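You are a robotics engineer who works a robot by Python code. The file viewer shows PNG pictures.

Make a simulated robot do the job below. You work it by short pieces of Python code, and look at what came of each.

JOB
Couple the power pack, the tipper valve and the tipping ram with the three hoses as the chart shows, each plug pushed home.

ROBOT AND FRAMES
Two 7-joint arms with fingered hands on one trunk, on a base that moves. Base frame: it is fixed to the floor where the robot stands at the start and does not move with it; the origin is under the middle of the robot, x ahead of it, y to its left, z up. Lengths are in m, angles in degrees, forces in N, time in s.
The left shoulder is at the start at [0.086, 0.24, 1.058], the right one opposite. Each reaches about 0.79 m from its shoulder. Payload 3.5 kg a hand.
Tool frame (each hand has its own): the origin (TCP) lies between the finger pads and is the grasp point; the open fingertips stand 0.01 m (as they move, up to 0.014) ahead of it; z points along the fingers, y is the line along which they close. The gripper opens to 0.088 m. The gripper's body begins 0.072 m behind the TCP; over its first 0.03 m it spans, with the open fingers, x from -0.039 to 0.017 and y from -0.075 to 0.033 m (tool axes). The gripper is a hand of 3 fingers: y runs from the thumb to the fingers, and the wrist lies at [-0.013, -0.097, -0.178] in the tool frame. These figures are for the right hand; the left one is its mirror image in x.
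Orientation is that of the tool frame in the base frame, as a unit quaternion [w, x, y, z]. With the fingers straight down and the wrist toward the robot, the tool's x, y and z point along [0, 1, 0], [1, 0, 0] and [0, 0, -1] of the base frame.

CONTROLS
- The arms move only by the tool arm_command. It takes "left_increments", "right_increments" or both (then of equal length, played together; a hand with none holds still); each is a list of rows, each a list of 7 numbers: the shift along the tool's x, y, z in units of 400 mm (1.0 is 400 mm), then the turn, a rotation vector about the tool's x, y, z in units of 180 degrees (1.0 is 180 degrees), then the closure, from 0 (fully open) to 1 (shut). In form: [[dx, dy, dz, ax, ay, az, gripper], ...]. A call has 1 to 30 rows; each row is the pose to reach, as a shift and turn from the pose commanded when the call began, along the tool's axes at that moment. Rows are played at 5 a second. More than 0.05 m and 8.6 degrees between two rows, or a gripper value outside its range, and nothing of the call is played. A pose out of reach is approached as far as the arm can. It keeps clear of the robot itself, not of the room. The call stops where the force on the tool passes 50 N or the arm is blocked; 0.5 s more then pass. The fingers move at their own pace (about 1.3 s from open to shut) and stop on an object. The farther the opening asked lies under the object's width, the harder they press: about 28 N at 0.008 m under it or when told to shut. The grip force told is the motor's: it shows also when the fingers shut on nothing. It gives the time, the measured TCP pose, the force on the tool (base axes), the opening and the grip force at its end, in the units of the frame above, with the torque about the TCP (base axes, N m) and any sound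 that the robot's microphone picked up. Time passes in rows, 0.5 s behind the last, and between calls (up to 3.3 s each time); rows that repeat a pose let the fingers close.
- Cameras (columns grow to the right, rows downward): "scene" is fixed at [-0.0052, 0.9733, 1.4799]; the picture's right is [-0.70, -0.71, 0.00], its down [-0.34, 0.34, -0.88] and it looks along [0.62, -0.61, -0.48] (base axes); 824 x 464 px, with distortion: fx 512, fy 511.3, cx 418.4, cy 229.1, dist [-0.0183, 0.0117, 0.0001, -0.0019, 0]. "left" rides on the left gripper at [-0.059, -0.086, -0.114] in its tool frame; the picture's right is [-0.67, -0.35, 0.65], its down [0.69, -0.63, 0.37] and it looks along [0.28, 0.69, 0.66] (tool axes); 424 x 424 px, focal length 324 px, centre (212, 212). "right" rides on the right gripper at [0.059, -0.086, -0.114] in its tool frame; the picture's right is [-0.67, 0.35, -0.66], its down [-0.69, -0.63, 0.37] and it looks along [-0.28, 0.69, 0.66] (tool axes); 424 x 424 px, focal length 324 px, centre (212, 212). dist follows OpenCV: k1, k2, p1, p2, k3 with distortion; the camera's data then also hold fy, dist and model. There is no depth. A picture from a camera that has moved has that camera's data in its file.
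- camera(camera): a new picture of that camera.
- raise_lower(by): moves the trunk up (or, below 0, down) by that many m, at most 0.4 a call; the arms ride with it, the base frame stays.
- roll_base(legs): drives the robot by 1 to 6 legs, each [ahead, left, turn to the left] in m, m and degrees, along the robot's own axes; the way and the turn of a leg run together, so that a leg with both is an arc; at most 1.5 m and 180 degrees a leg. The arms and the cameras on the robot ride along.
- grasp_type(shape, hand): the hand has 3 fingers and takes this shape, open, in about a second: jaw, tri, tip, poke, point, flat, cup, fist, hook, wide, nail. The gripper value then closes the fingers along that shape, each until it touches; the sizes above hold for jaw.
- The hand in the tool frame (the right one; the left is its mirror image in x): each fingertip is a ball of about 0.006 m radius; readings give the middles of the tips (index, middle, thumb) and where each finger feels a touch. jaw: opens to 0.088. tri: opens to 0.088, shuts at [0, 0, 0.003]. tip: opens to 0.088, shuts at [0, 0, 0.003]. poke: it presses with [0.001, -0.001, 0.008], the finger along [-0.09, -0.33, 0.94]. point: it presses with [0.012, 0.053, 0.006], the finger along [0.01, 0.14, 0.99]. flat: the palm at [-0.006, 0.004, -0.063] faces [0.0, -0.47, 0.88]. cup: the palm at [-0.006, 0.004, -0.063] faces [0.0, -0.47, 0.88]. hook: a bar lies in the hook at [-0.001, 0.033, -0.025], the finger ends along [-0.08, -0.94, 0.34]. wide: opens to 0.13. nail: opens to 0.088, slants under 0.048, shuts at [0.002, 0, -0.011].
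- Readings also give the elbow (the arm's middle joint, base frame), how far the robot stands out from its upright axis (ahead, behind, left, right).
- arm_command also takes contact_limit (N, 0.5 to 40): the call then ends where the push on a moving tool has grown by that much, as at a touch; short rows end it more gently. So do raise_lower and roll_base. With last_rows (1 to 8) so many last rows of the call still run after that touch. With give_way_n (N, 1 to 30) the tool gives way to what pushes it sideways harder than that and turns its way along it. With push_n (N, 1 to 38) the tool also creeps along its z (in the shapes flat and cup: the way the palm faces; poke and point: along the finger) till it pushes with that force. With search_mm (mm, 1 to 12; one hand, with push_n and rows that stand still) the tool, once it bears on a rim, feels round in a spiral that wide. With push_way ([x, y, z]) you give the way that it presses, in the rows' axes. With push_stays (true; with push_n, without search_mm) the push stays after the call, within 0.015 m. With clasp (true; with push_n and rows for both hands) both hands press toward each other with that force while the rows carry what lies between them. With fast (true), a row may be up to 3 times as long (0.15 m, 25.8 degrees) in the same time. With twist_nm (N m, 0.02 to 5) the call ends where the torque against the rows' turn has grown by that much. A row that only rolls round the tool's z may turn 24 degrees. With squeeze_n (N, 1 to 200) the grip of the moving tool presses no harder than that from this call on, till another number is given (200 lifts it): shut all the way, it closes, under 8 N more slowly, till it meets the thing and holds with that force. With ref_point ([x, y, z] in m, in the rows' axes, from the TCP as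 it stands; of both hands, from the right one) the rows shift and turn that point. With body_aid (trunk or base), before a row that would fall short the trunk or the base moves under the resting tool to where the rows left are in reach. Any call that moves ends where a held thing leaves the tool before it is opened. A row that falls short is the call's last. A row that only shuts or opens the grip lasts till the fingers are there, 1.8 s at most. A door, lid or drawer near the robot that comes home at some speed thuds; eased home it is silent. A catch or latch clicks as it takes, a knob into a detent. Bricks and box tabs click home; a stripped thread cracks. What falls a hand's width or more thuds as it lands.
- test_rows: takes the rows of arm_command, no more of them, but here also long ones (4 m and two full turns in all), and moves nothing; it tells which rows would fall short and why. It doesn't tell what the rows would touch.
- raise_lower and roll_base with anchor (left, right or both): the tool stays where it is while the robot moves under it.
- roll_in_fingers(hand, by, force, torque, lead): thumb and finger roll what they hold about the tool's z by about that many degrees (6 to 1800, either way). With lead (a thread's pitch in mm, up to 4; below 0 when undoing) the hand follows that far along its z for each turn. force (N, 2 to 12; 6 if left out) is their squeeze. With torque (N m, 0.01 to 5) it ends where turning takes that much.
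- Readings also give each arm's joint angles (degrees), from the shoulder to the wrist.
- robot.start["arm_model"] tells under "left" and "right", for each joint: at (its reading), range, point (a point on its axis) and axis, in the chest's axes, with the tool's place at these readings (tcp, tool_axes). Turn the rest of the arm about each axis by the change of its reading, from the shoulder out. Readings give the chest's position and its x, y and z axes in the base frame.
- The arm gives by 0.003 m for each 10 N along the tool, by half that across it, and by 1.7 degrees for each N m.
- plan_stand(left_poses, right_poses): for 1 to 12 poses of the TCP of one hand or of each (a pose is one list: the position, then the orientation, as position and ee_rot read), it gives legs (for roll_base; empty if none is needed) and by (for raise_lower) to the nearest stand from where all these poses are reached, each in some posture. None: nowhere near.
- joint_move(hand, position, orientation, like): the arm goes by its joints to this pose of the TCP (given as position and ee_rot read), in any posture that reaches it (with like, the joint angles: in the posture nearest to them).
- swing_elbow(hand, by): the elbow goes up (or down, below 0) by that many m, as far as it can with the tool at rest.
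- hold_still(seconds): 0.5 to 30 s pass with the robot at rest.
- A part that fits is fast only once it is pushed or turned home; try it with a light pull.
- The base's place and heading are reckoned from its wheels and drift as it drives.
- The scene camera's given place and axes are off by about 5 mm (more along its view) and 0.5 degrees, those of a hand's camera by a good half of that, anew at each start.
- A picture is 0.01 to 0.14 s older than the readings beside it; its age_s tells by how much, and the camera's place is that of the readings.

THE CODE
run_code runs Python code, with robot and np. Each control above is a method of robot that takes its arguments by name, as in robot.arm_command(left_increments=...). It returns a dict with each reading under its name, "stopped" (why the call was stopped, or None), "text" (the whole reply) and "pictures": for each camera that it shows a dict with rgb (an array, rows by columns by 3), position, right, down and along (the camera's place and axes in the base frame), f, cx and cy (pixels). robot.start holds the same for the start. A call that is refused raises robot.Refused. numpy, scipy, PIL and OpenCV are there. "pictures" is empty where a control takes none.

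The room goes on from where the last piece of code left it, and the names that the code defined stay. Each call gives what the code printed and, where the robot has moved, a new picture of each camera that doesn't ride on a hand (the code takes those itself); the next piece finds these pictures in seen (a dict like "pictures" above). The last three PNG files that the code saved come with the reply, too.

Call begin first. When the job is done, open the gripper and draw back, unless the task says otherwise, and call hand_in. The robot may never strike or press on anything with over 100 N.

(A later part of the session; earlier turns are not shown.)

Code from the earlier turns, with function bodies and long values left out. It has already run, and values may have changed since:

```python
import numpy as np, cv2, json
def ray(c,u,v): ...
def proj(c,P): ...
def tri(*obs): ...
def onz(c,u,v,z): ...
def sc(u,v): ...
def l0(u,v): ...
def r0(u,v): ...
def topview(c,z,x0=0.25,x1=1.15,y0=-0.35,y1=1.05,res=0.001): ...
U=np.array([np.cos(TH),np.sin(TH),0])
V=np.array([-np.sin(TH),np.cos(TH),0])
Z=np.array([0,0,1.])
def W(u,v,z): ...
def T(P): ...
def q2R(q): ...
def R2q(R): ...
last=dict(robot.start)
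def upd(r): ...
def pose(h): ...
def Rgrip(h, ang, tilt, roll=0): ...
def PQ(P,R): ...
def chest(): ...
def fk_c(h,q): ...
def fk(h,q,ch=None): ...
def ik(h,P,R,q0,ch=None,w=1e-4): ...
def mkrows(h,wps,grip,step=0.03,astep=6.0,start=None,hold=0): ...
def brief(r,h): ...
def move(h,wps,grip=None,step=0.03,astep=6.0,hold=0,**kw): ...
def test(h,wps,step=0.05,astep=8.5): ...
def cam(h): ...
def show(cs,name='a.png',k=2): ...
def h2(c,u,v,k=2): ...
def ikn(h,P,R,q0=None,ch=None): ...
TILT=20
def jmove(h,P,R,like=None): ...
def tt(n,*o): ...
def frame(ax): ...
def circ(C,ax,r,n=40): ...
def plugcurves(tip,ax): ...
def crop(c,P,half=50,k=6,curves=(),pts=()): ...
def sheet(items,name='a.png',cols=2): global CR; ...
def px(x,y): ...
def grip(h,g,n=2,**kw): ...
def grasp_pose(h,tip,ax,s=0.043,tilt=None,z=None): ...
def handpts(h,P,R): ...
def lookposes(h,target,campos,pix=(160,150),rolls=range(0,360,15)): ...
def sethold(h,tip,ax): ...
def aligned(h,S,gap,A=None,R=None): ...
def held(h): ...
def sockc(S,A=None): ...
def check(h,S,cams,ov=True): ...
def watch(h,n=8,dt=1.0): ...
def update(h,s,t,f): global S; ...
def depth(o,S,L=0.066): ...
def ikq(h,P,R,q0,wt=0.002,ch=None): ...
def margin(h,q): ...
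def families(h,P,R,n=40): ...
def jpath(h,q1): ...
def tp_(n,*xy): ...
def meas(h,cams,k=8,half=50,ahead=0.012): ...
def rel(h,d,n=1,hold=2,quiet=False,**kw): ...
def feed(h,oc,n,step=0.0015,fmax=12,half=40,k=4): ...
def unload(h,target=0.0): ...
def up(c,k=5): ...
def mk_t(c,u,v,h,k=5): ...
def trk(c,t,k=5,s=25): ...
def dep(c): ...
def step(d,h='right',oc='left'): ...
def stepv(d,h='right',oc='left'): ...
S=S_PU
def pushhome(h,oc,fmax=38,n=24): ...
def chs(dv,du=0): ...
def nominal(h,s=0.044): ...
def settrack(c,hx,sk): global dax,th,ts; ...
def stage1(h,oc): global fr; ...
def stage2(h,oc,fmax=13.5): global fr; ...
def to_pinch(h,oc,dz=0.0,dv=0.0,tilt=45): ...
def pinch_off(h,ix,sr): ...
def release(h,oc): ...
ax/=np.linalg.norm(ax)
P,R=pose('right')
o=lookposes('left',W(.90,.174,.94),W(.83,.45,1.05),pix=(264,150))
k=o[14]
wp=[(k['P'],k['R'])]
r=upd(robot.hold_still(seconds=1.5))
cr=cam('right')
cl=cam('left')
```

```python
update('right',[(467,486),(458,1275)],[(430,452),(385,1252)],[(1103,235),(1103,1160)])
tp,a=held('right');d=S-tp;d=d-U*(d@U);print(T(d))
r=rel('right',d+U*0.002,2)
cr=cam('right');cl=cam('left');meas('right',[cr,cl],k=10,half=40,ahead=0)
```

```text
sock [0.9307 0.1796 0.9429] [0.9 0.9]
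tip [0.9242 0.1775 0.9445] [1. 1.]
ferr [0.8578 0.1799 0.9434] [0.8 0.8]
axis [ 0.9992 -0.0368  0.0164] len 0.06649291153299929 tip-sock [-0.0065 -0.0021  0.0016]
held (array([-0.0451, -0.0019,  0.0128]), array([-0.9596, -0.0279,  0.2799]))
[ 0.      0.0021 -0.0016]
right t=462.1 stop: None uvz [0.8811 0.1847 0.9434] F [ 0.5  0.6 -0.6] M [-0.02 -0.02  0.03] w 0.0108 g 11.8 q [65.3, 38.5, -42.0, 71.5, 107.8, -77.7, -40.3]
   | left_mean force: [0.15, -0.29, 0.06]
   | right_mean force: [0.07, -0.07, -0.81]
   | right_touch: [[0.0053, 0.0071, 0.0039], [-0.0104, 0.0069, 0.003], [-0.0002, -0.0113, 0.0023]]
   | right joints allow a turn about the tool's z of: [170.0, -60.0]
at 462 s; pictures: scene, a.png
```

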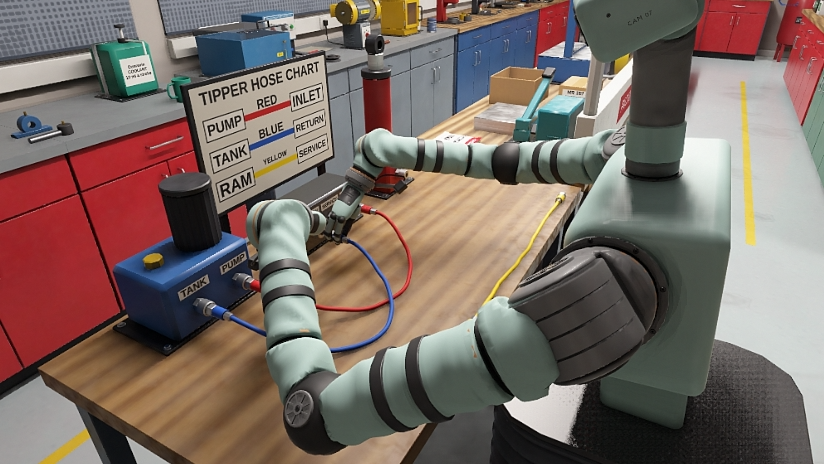

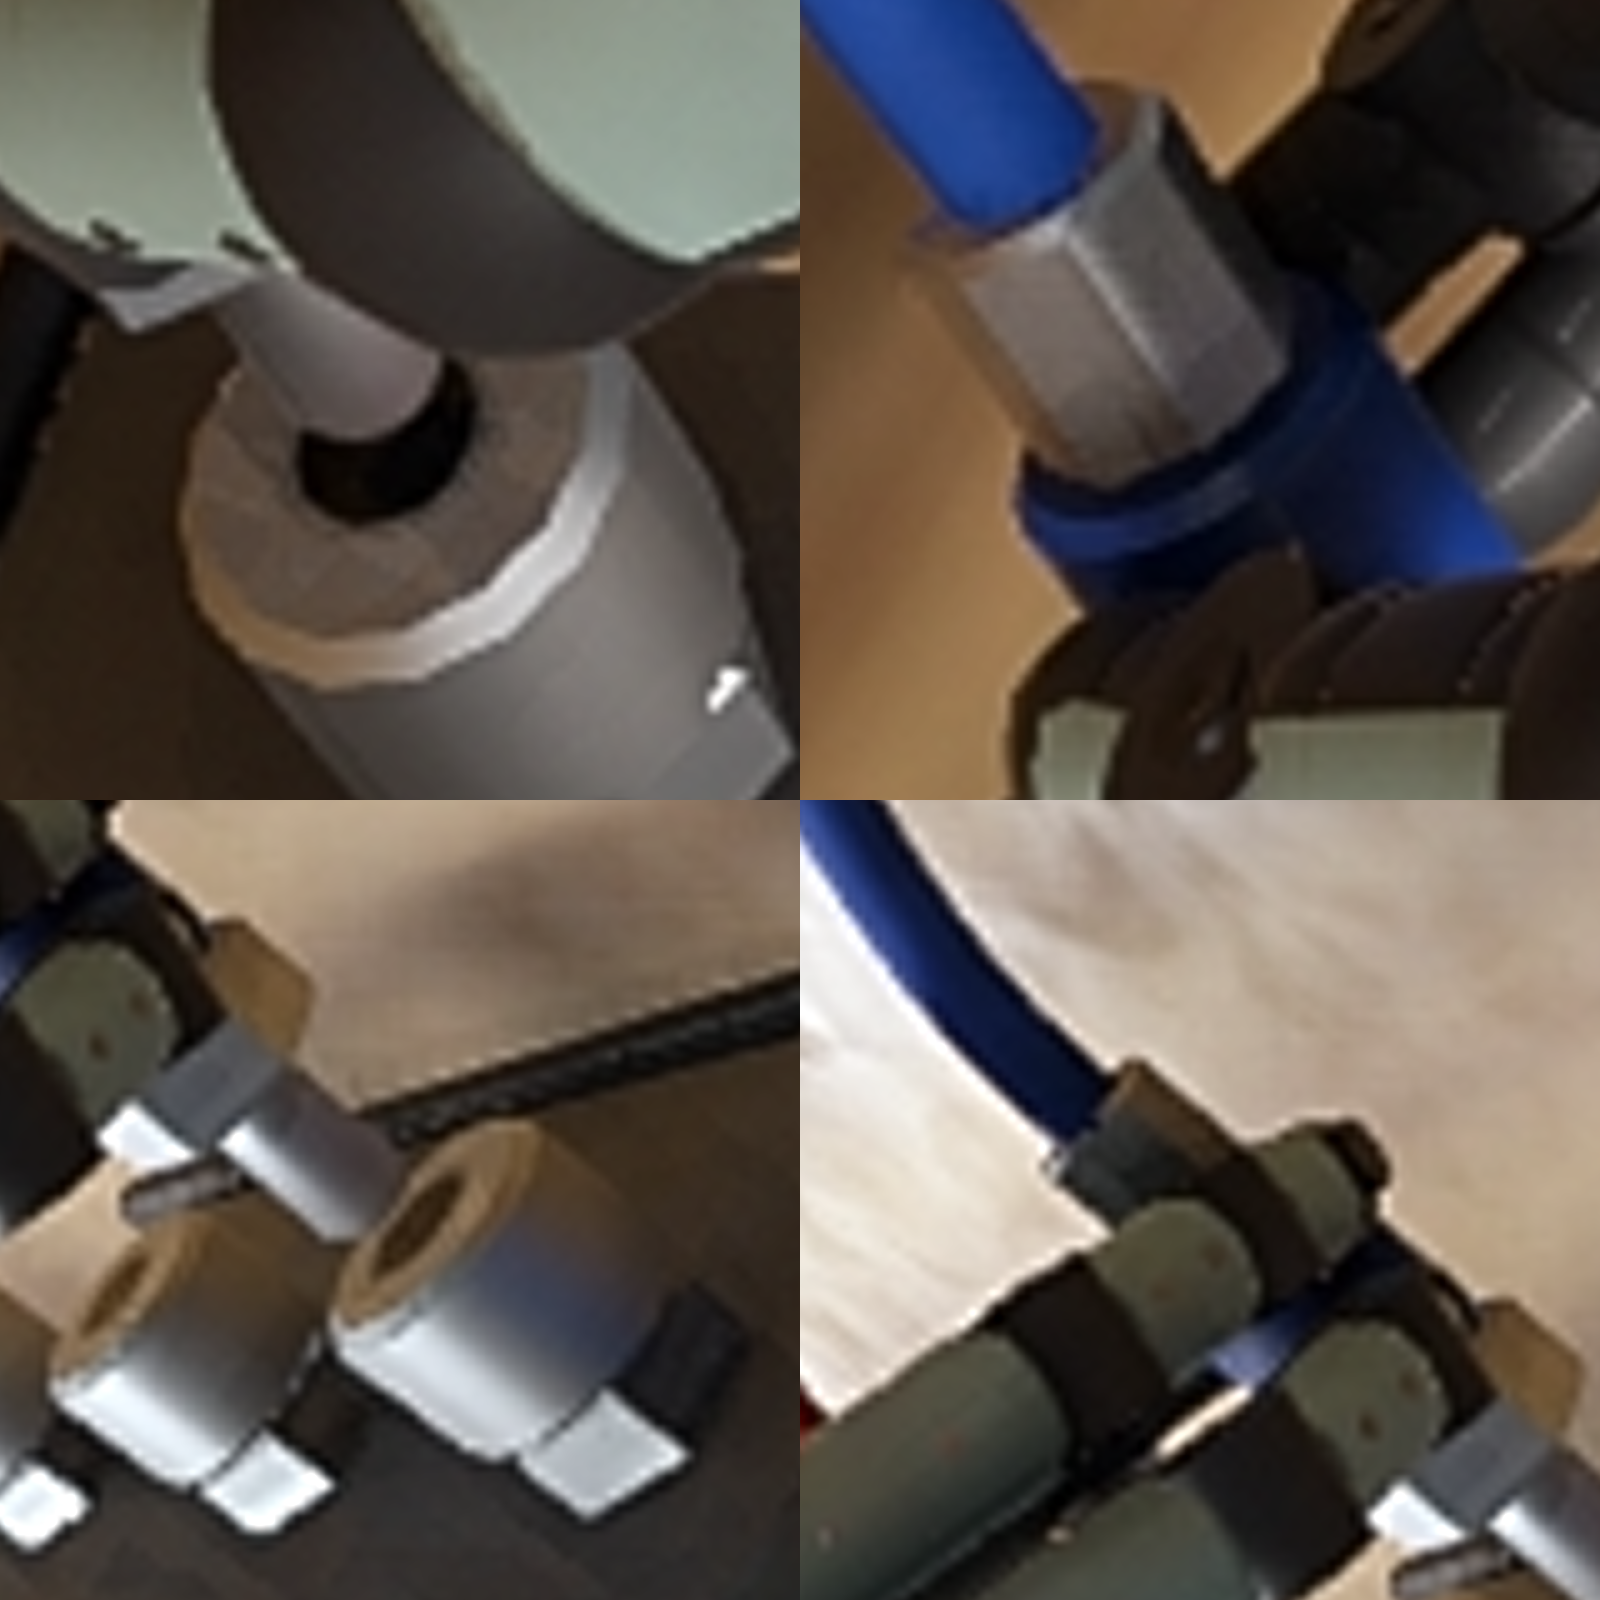

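```python
update('right',[(387,437),(417,1225)],[(366,374),(380,1203)],[(1035,177),(1090,1115)])
settrack(cl,(270,990),(520,1380))
tp,a=held('right');d=S-tp;d=d-U*(d@U);print(T(d))
r=rel('right',d,1,hold=1,quiet=True)
r=rel('right',U*.012,6,hold=1,contact_limit=4)
cr=cam('right');cl=cam('left');print(dep(cl));sheet([crop(cr,S,40,8),crop(cl,S-U*.01,40,8)])
```

```text
sock [0.9301 0.1811 0.9436] [0.9 0.9]
tip [0.9256 0.1819 0.9443] [1. 1.]
ferr [0.8596 0.1847 0.9429] [0.9 0.9]
axis [ 0.9989 -0.042   0.0209] len 0.06604569031415043 tip-sock [-0.0045  0.0008  0.0007]
held (array([-0.0428, -0.0025,  0.0123]), array([-0.9607, -0.0351,  0.2755]))
[ 0.     -0.0008 -0.0007]
right t=464.3 stop: None uvz [0.8906 0.1831 0.9412] F [-3.8  0.6 -0.2] M [-0.04  0.    0.03] w 0.0111 g 11.9 q [66.6, 36.8, -41.7, 67.0, 108.5, -78.2, -42.8]
   | right_touch: [[0.0063, 0.0062, 0.0044], [-0.0096, 0.0066, 0.0029], [-0.0004, -0.0119, 0.003]]
   | right joints allow a turn about the tool's z of: [160.0, -40.0]
(9.0, 0.86, 1.0)
at 464 s; pictures: scene, a.png
```

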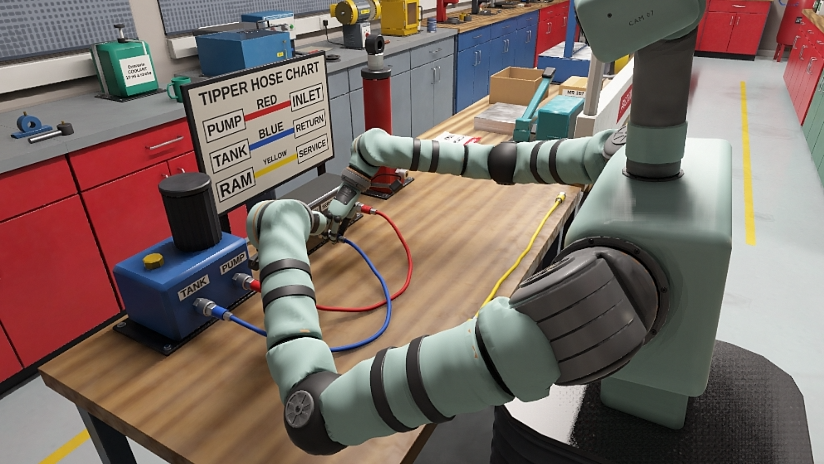

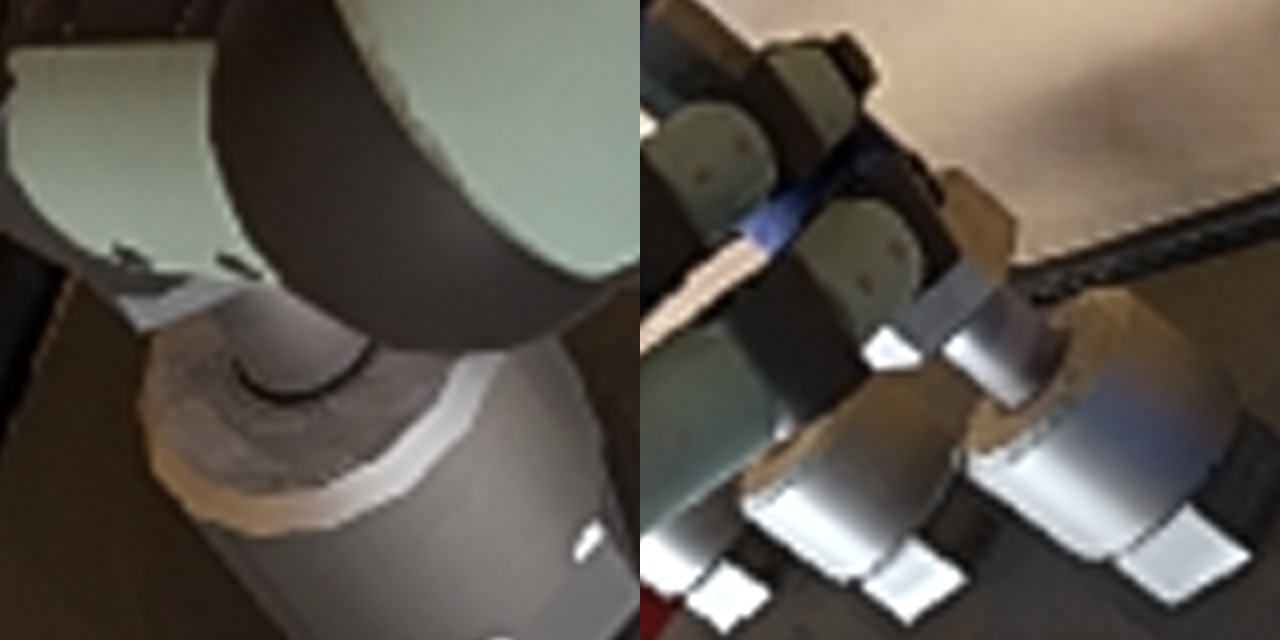

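```python
import inspect
stage2('right','left')
```

```text
right t=465.2 stop: None uvz [0.8917 0.1848 0.9419] F [-2.5  0.7 -0.8] M [0.02 0.   0.02] w 0.0094 g 24.6 q [66.6, 36.7, -41.7, 66.8, 108.6, -78.2, -43.0]
   | left_mean force: [-0.16, -0.28, 0.18]
   | right_mean force: [-3.79, 0.36, -0.85]
   | right_touch: [[0.0011, 0.0086, 0.0027], [-0.0055, 0.0091, 0.0031], [0.0009, -0.0116, 0.0033]]
   | right joints allow a turn about the tool's z of: [160.0, -40.0]
   tips [[0.0018, 0.01, 0.0028], [-0.0056, 0.0103, 0.003], [0.0024, -0.0145, 0.0026]]
(-5.1, 0.79, 1.0) [-6.1  0.9 -1. ] [ 0.01 -0.01 -0.01] [0.0018, 0.01, 0.0028] [0.0006, -0.0149, 0.0033] None
(-3.7, 0.79, 1.0) [-9.8  1.  -0.9] [-0.02  0.04 -0.04] [0.0018, 0.01, 0.0028] [0.0026, -0.0154, 0.003] None
(8.0, 0.78, 1.0) [-11.4   0.9  -1.2] [-0.05  0.01  0.01] [0.0018, 0.01, 0.0028] [0.0026, -0.0154, 0.003] None
(10.0, 0.76, 1.0) [-7.7  0.5 -0.6] [ 0.02 -0.01 -0.02] [0.0028, 0.0085, 0.0025] [0.0009, -0.0159, 0.0031] None
(8.6, 0.8, 1.0) [-6.9 -1.1 -0.7] [ 0.04 -0.02 -0.1 ] [0.0078, 0.0096, 0.0039] [0.0007, -0.014, 0.0016] None
(14.8, 0.78, 1.0) [-9.1 -2.1  0.1] [ 0.02 -0.02 -0.09] [0.0078, 0.0096, 0.0039] [-0.0005, -0.0149, 0.0027] None
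(-14.2, 0.78, 0.99) [-11.8  -1.2   0.8] [-0.01  0.02 -0.01] [0.0078, 0.0096, 0.0039] [0.0018, -0.0155, 0.0024] None
(9.9, 0.79, 1.0) [-15.8  -2.2   1.3] [-0.01  0.07  0.01] [0.0078, 0.0096, 0.0039] [0.0025, -0.0149, 0.003] None
at 473 s; pictures: scene, a.png
```

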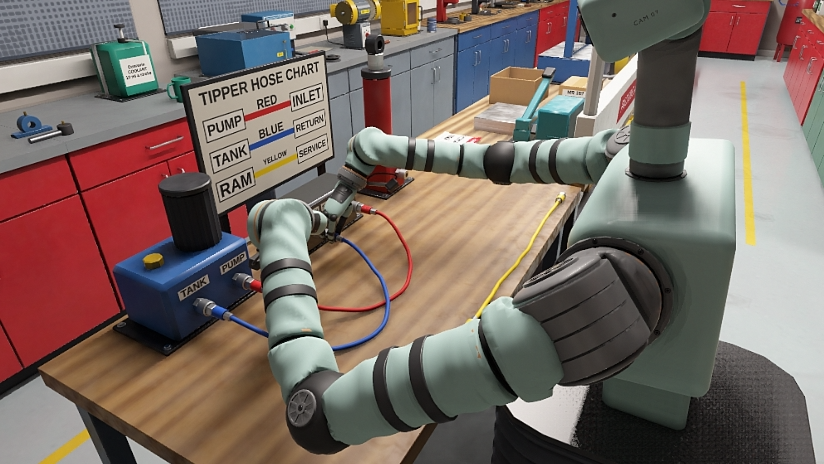

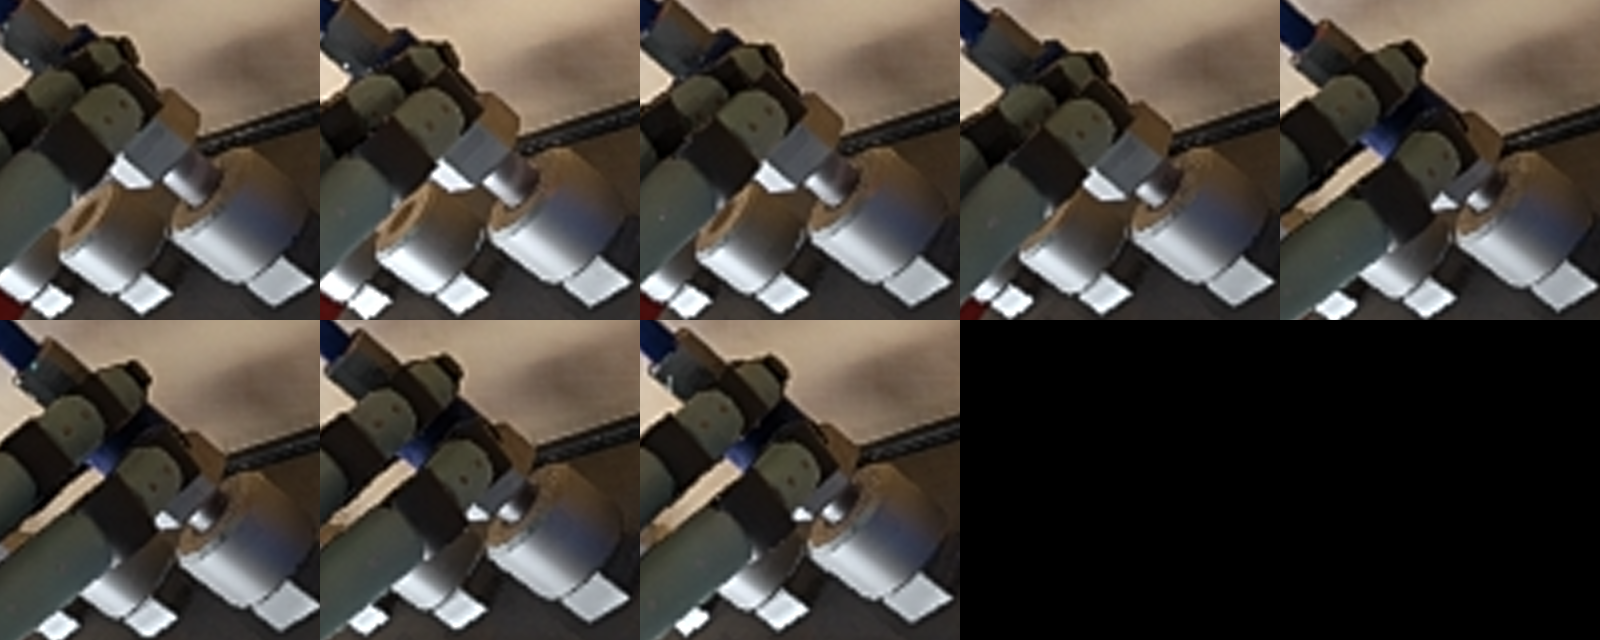

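```python
cr,cl=to_pinch('right','left',dz=-0.002,dv=-0.002)
print(T(S))
```

```text
right t=476.4 stop: None uvz [0.8995 0.1833 0.9414] F [-0.6  0.6  0.7] M [ 0.03  0.01 -0.02] w 0.0359 g 0.0 q [67.5, 35.6, -41.4, 63.9, 108.7, -78.5, -44.5]
   | left_mean force: [-0.02, -0.01, -0.01]
   | right_mean force: [0.56, -0.67, 0.68]
   | right joints allow a turn about the tool's z of: [160.0, -40.0]
   tips [[0.0051, 0.0225, 0.0032], [-0.0092, 0.0234, 0.0029], [0.0, -0.0249, 0.0017]]
right t=478.0 stop: None uvz [0.8891 0.1827 0.9722] F [-1.4 -0.4 -0.6] M [-0.02 -0.    0.02] w 0.0359 g 0.0 q [68.8, 38.5, -41.3, 69.2, 110.4, -80.9, -39.2]
   | right joints allow a turn about the tool's z of: [190.0, -50.0]
right t=480.0 stop: None uvz [0.8598 0.1622 1.0124] F [-0.2 -0.1 -0.5] M [-0.02 -0.03  0.02] w 0.0359 g 0.2 q [53.7, 50.1, -34.0, 102.1, 83.9, -62.0, -39.2]
   | right joints allow a turn about the tool's z of: [100.0, -260.0]
right t=482.4 stop: None uvz [0.8598 0.1621 1.0124] F [0.6 0.3 0. ] M [0.   0.   0.02] w 0.0339 g 0.2 q [53.8, 50.1, -34.0, 102.1, 83.9, -62.1, -39.2]
   | left_mean force: [-0.23, 0.03, 0.02]
   | right_mean force: [-0.02, -0.16, -0.02]
   | right joints allow a turn about the tool's z of: [100.0, -260.0]
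   tips [[0.0002, 0.0228, 0.0036], [-0.0083, -0.0027, -0.0392], [0.0004, -0.0235, 0.0038]]
right t=483.7 stop: None uvz [0.8777 0.1772 0.974 ] F [-0.1  0.2 -0.2] M [-0.02  0.02  0.  ] w 0.0337 g 0.1 q [52.8, 44.8, -36.2, 95.9, 79.6, -58.1, -43.8]
   | right joints allow a turn about the tool's z of: [90.0, -270.0]
right t=485.5 stop: None uvz [0.8769 0.1802 0.9442] F [-0.9  1.1  0.4] M [ 0.01 -0.02  0.02] w 0.0337 g 0.0 q [50.2, 42.9, -37.2, 94.1, 76.9, -54.8, -46.7]
   | right joints allow a turn about the tool's z of: [80.0, -270.0]
elbow [ 0.541  -0.1028  1.0336]
[0.9301 0.1811 0.9436]
at 486 s; pictures: scene, a.png
```

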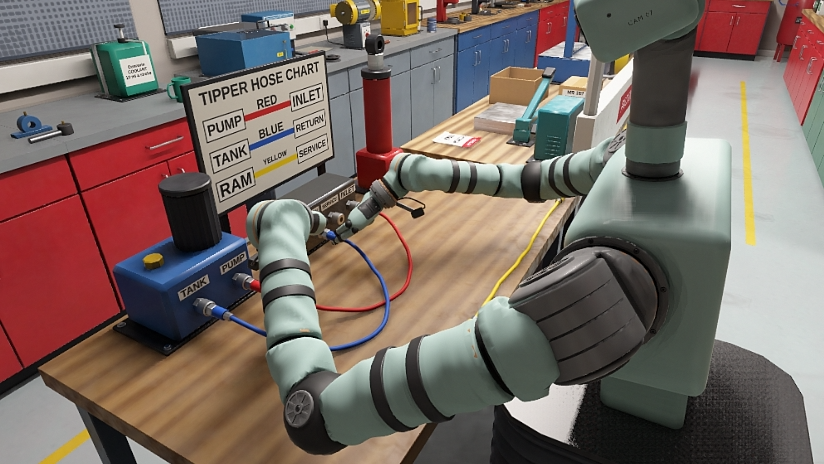

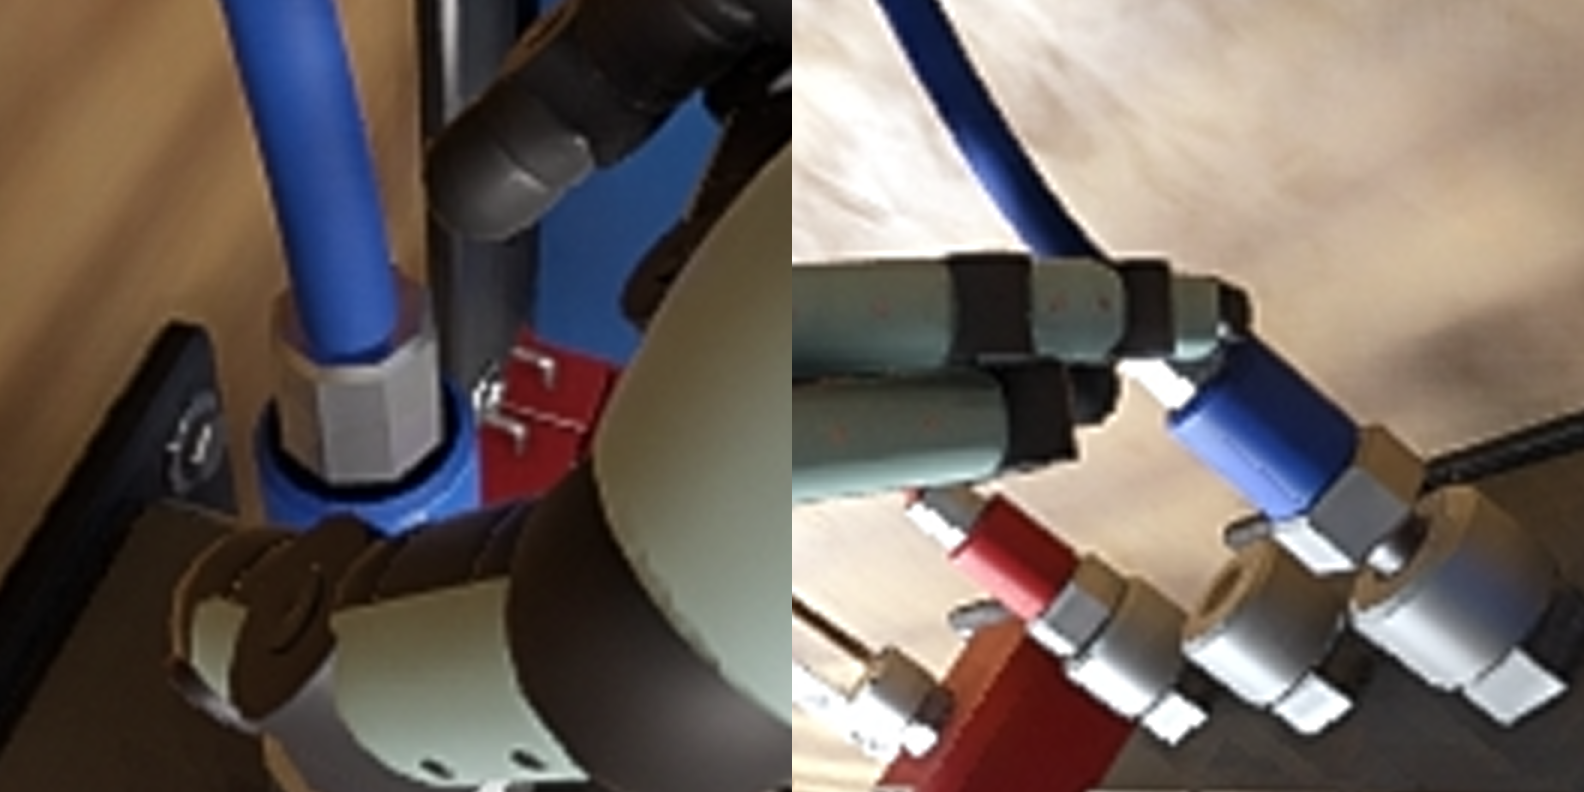

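```python
P,R=pose('right');ft=[P+R@np.array(x) for x in last['right_fingertips']]
print([T(x) for x in ft])
ax=[S-U*d for d in (0,0.0165,0.0395,0.0545)]
sheet([crop(cr,P,66,6,pts=ft+ax),crop(cl,P+U*.015,66,6,pts=ft+ax)])
for X in ft: print(proj(cr,X),proj(cl,X))
```

```text
[array([0.8793, 0.203 , 0.9416]), array([0.8551, 0.1774, 0.9778]), array([0.8793, 0.1567, 0.9412])]
[210.5937 240.1832] [258.2136 125.0476]
[273.8492 265.5763] [202.7994 149.3443]
[171.6059 314.9762] [239.64   136.7586]
at 486 s; pictures: a.png
```

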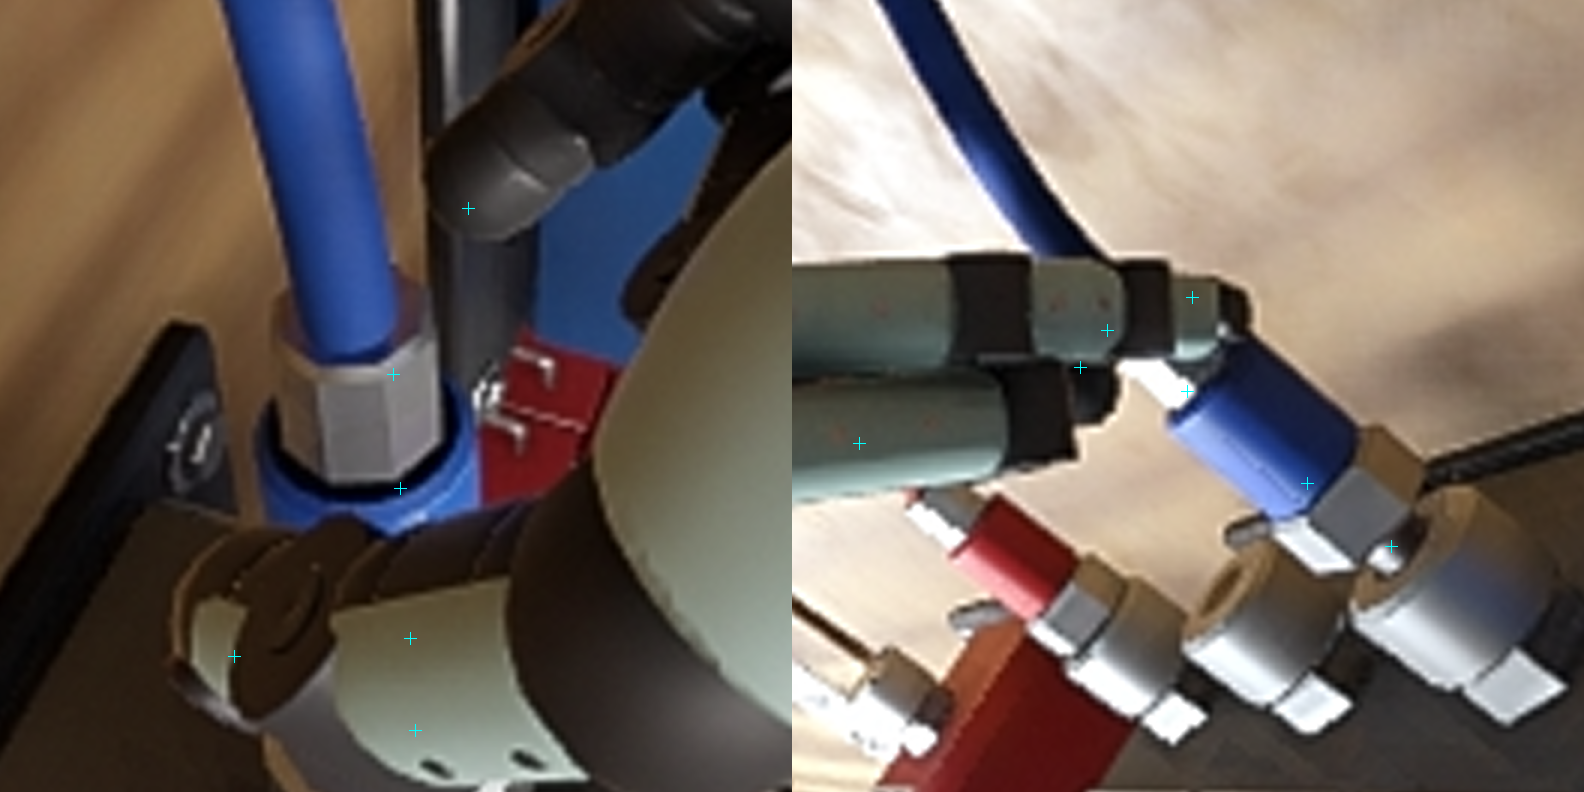

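```python
d=pinch_off('right',[(480,190),(1212,315)],[(366,432),(1210,378)])
```

```text
index [0.8817 0.2066 0.9423] [1.3 1.3]
sleeve rear [0.891  0.1849 0.94  ] [1.5 1.5]
off [ 0.0013  0.0011 -0.0022]
at 486 s; pictures: none, as the robot has not moved
```

```python
r=rel('right',W(.0008,.0008,-.0026),2,hold=2)
cl=cam('left');sheet([crop(cr,P,66,6),crop(cl,P+U*.015,66,6)])
settrack(cl,(1365,505),(1470,600))
print(dep(cl))
r=grip('right',1.0,3,squeeze_n=12)
cr=cam('right');cl=cam('left');print(dep(cl));P2,_=pose('right');sheet([crop(cr,P2,66,6),crop(cl,P+U*.015,66,6)])
```

```text
right t=486.4 stop: None uvz [0.8785 0.1805 0.9416] F [ 0.3 -0.9 -0.1] M [ 0.02  0.   -0.01] w 0.0337 g 0.1 q [50.2, 42.5, -37.3, 93.5, 76.6, -54.4, -47.2]
   | left_mean force: [0.37, 0.46, -0.24]
   | right_mean force: [-0.47, 0.0, 0.31]
   | right joints allow a turn about the tool's z of: [80.0, -270.0]
(0.0, 1.0, 1.0)
right t=488.6 stop: None uvz [0.8768 0.1817 0.9412] F [-4.   0.7  0.1] M [-0.01  0.02  0.02] w 0.0047 g 12.0 q [50.1, 42.5, -37.4, 93.6, 76.6, -54.5, -47.0]
   | left_mean force: [-0.04, 0.07, 0.13]
   | right_mean force: [-0.9, -0.24, 0.17]
   | right_touch: [[0.0, 0.0034, 0.003], -, [-0.0015, -0.0088, 0.0018]]
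   | right joints allow a turn about the tool's z of: [80.0, -270.0]
   tips [[0.0008, 0.0068, 0.0042], [-0.0073, -0.0034, -0.0458], [-0.0019, -0.0133, 0.0021]]
(-0.3, 0.96, 1.0)
at 489 s; pictures: scene, a.png
```

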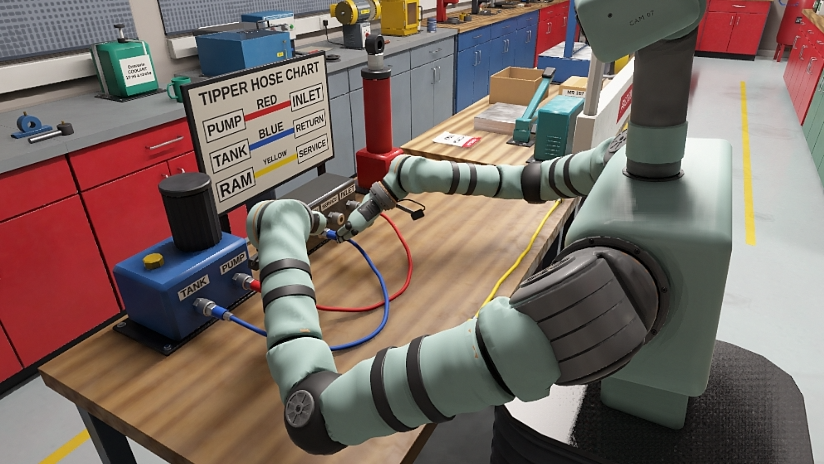

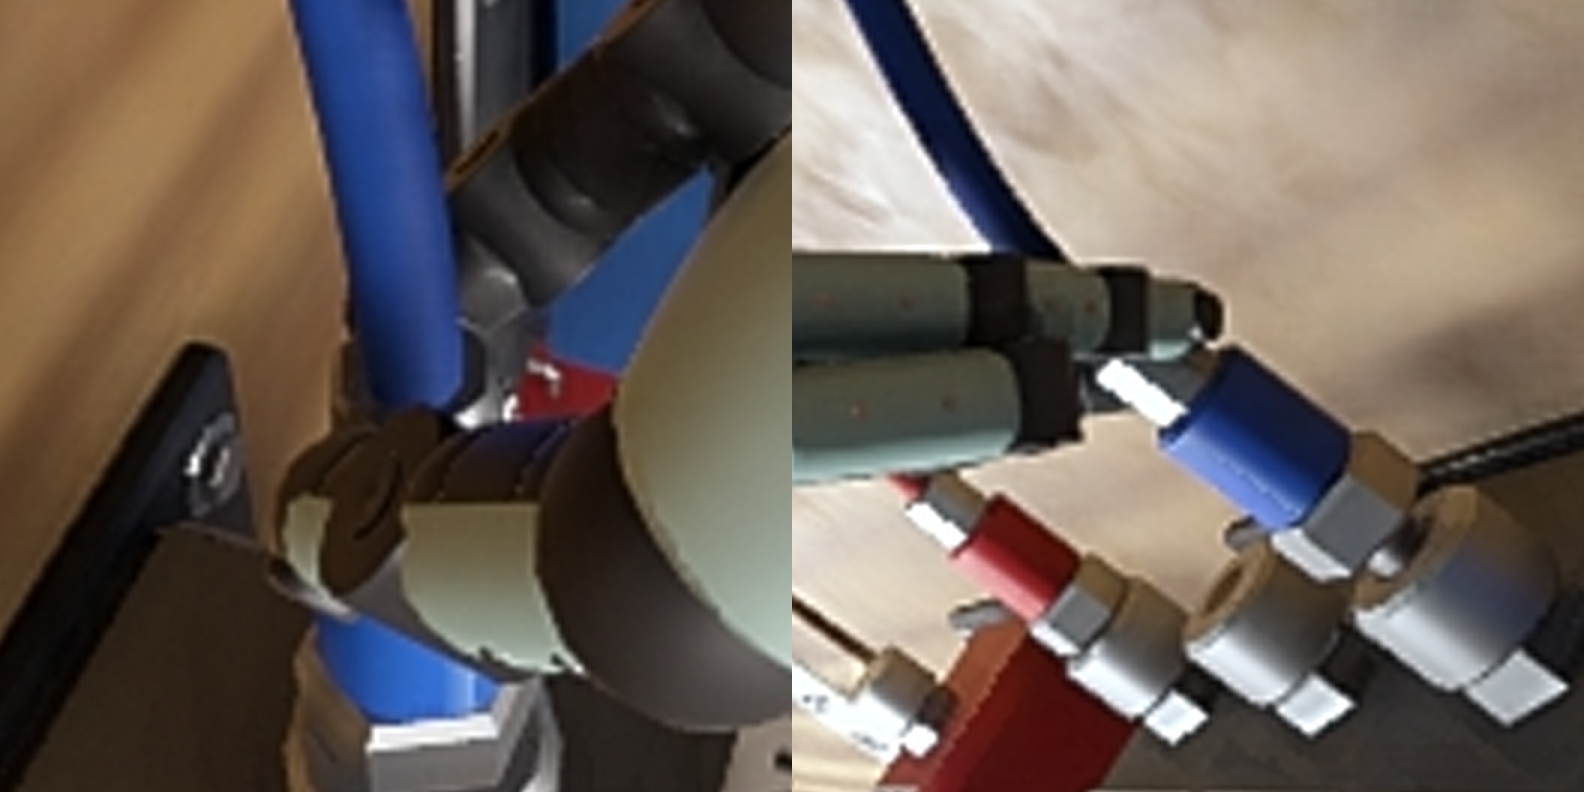

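```python
fr=[];pushhome('right','left')
sheet([crop(c,S-U*.02,44,4) for c in fr[-10:]],cols=5)
```

```text
(-0.2, 0.95, 1.0) [-6.3  0.8 -0.2] [-0.   -0.01  0.02] [0.0012, 0.0056, 0.003] [0.0004, -0.0118, 0.0021] None
(-0.0, 0.94, 1.0) [-8.7  1.2  0.5] [ 0.04 -0.    0.03] [0.0009, 0.0049, 0.0032] [0.0009, -0.0119, 0.0006] None
(0.0, 0.94, 1.0) [-11.3   1.5   0.1] [-0.01  0.04  0.05] [0.0009, 0.0049, 0.0032] [0.0009, -0.0119, 0.0006] None
(0.2, 0.93, 1.0) [-14.7   1.7  -0.5] [0.01 0.01 0.08] [0.0009, 0.0049, 0.0032] [0.0009, -0.0119, 0.0006] None
(0.2, 0.94, 1.0) [-18.1   1.4  -1. ] [-0.01  0.06  0.06] [0.0022, 0.0051, 0.0027] [0.0022, -0.0127, 0.0026] None
(0.7, 0.95, 1.0) [-22.7   2.1  -0. ] [0.04 0.09 0.06] [0.0021, 0.0045, 0.0028] [0.0015, -0.0136, 0.0039] None
(1.5, 0.96, 1.0) [-26.1   3.4  -0.2] [0.04 0.07 0.1 ] [0.0021, 0.0045, 0.0028] [0.0024, -0.0122, 0.0033] None
(2.0, 0.97, 1.0) [-28.6   3.   -0.1] [0.02 0.08 0.09] [0.0021, 0.0045, 0.0028] [0.0024, -0.0122, 0.0033] None
(2.3, 0.97, 1.0) [-32.1   2.6  -0.3] [0.05 0.12 0.07] [0.0024, 0.0035, 0.0024] [0.0024, -0.0122, 0.0033] None
(2.6, 0.97, 0.99) [-34.7   2.9   0. ] [0.06 0.12 0.13] [0.0024, 0.0035, 0.0024] [0.0043, -0.0143, 0.0035] None
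(2.7, 0.97, 0.99) [-38.2   2.9  -2.2] [0.06 0.15 0.1 ] [0.0022, 0.0029, 0.0026] [0.0043, -0.0143, 0.0035] None
at 499 s; pictures: scene, a.png
```

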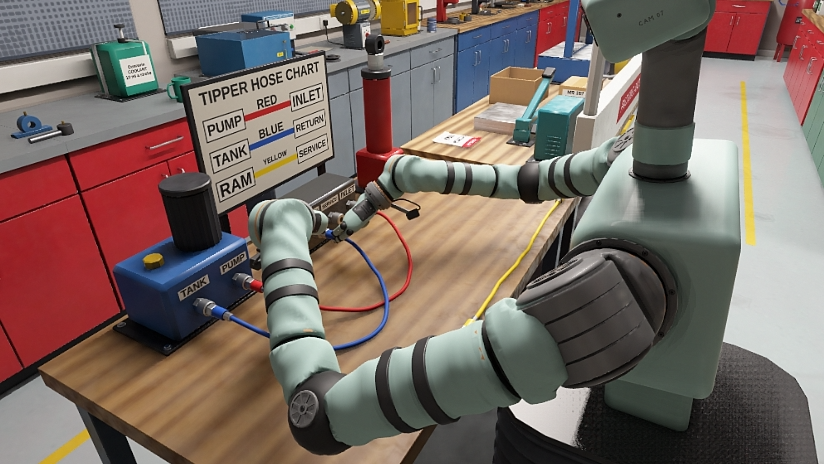

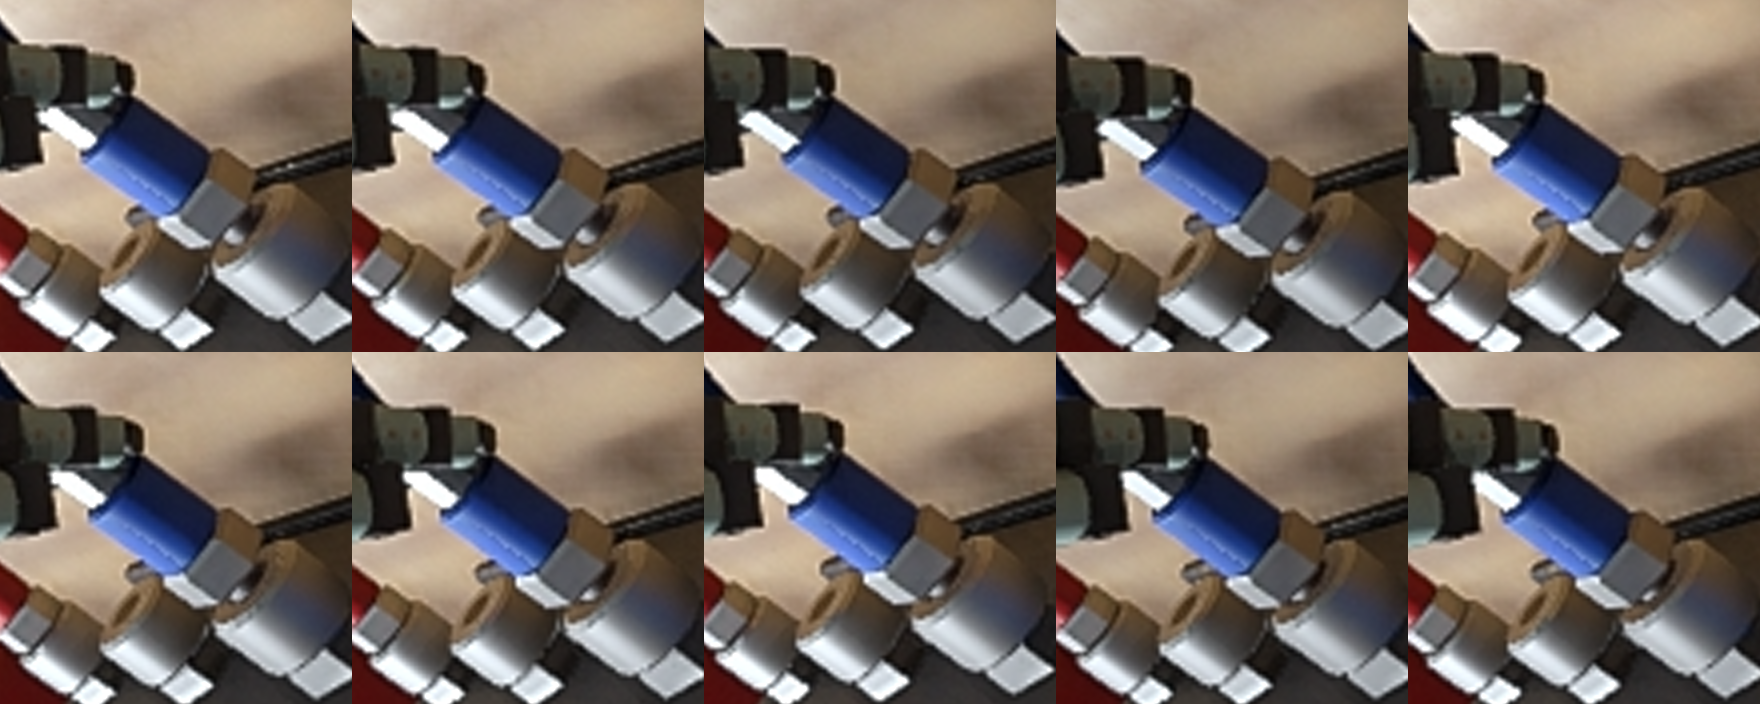

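```python
for i in range(4):
    F=stepv(-V*.0007-Z*.0002,'right','left')
    if dep(fr[-1])[0]>4.3 or abs(F[1])>8: break
sheet([crop(c,S-U*.02,44,6) for c in fr[-3:]],cols=3)
```

```text
(2.7, 0.97, 0.99) [-38.1   3.6  -2.2] [0.08 0.15 0.08] [0.0022, 0.0029, 0.0026] [0.0043, -0.0143, 0.0035] None
(2.9, 0.97, 0.99) [-38.    4.4  -0.6] [0.11 0.15 0.07] [0.0016, 0.0033, 0.0022] [0.0043, -0.0143, 0.0035] None
(5.8, 0.95, 0.98) [-29.6   3.8  -0.5] [0.03 0.11 0.11] [0.0019, 0.003, 0.0025] [0.0025, -0.0135, 0.0029] None
at 501 s; pictures: scene, a.png
```

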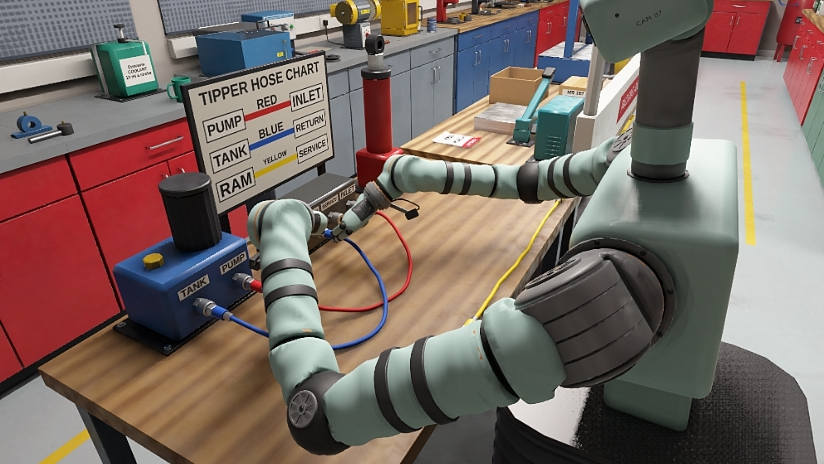

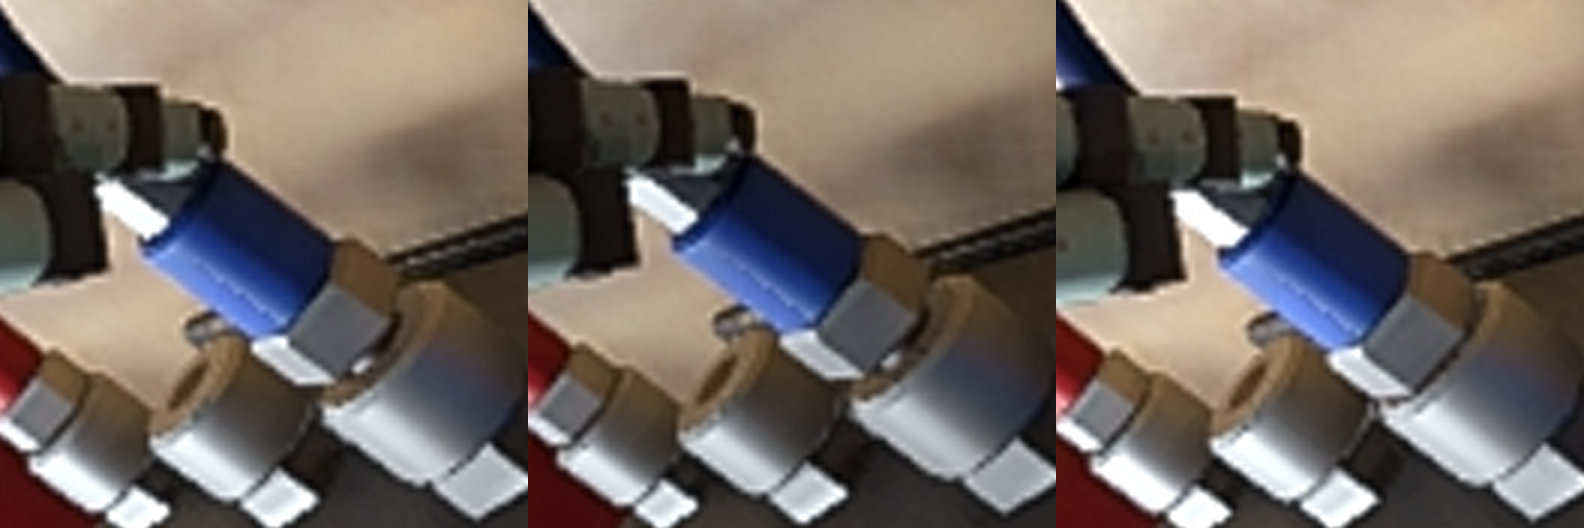

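```python
F=stepv(U*.001+V*.0005,'right','left')
release('right','left')
```

```text
(5.5, 0.95, 0.98) [-32.6   4.   -1.2] [0.06 0.14 0.11] [0.0019, 0.003, 0.0025] [0.0025, -0.0135, 0.0029] None
[-4.3  1.4 -0.4]
right t=506.3 stop: None uvz [0.8889 0.1844 0.9413] F [ 0.3  0.4 -0.4] M [0.01 0.01 0.02] w 0.0354 g 0.1 q [51.6, 41.3, -37.8, 90.9, 76.8, -53.9, -48.4]
   | left_mean force: [0.11, 0.04, 0.13]
   | right_mean force: [-1.12, 0.16, -1.59]
   | right joints allow a turn about the tool's z of: [80.0, -140.0]
   tips [[-0.0004, 0.023, 0.0028], [-0.0078, -0.0038, -0.0398], [0.0017, -0.0243, 0.0024]]
right t=509.0 stop: None uvz [0.8714 0.1823 0.9916] F [ 0.5  0.4 -0.2] M [ 0.01  0.05 -0.01] w 0.0361 g 0.1 q [54.4, 45.7, -36.8, 98.5, 79.0, -59.8, -39.4]
   | left_mean force: [-0.04, 0.38, 0.39]
   | right_mean force: [0.11, -0.08, 0.17]
   | right joints allow a turn about the tool's z of: [90.0, -270.0]
(5.4, 0.95, 0.99)
at 509 s; pictures: scene, a.png
```

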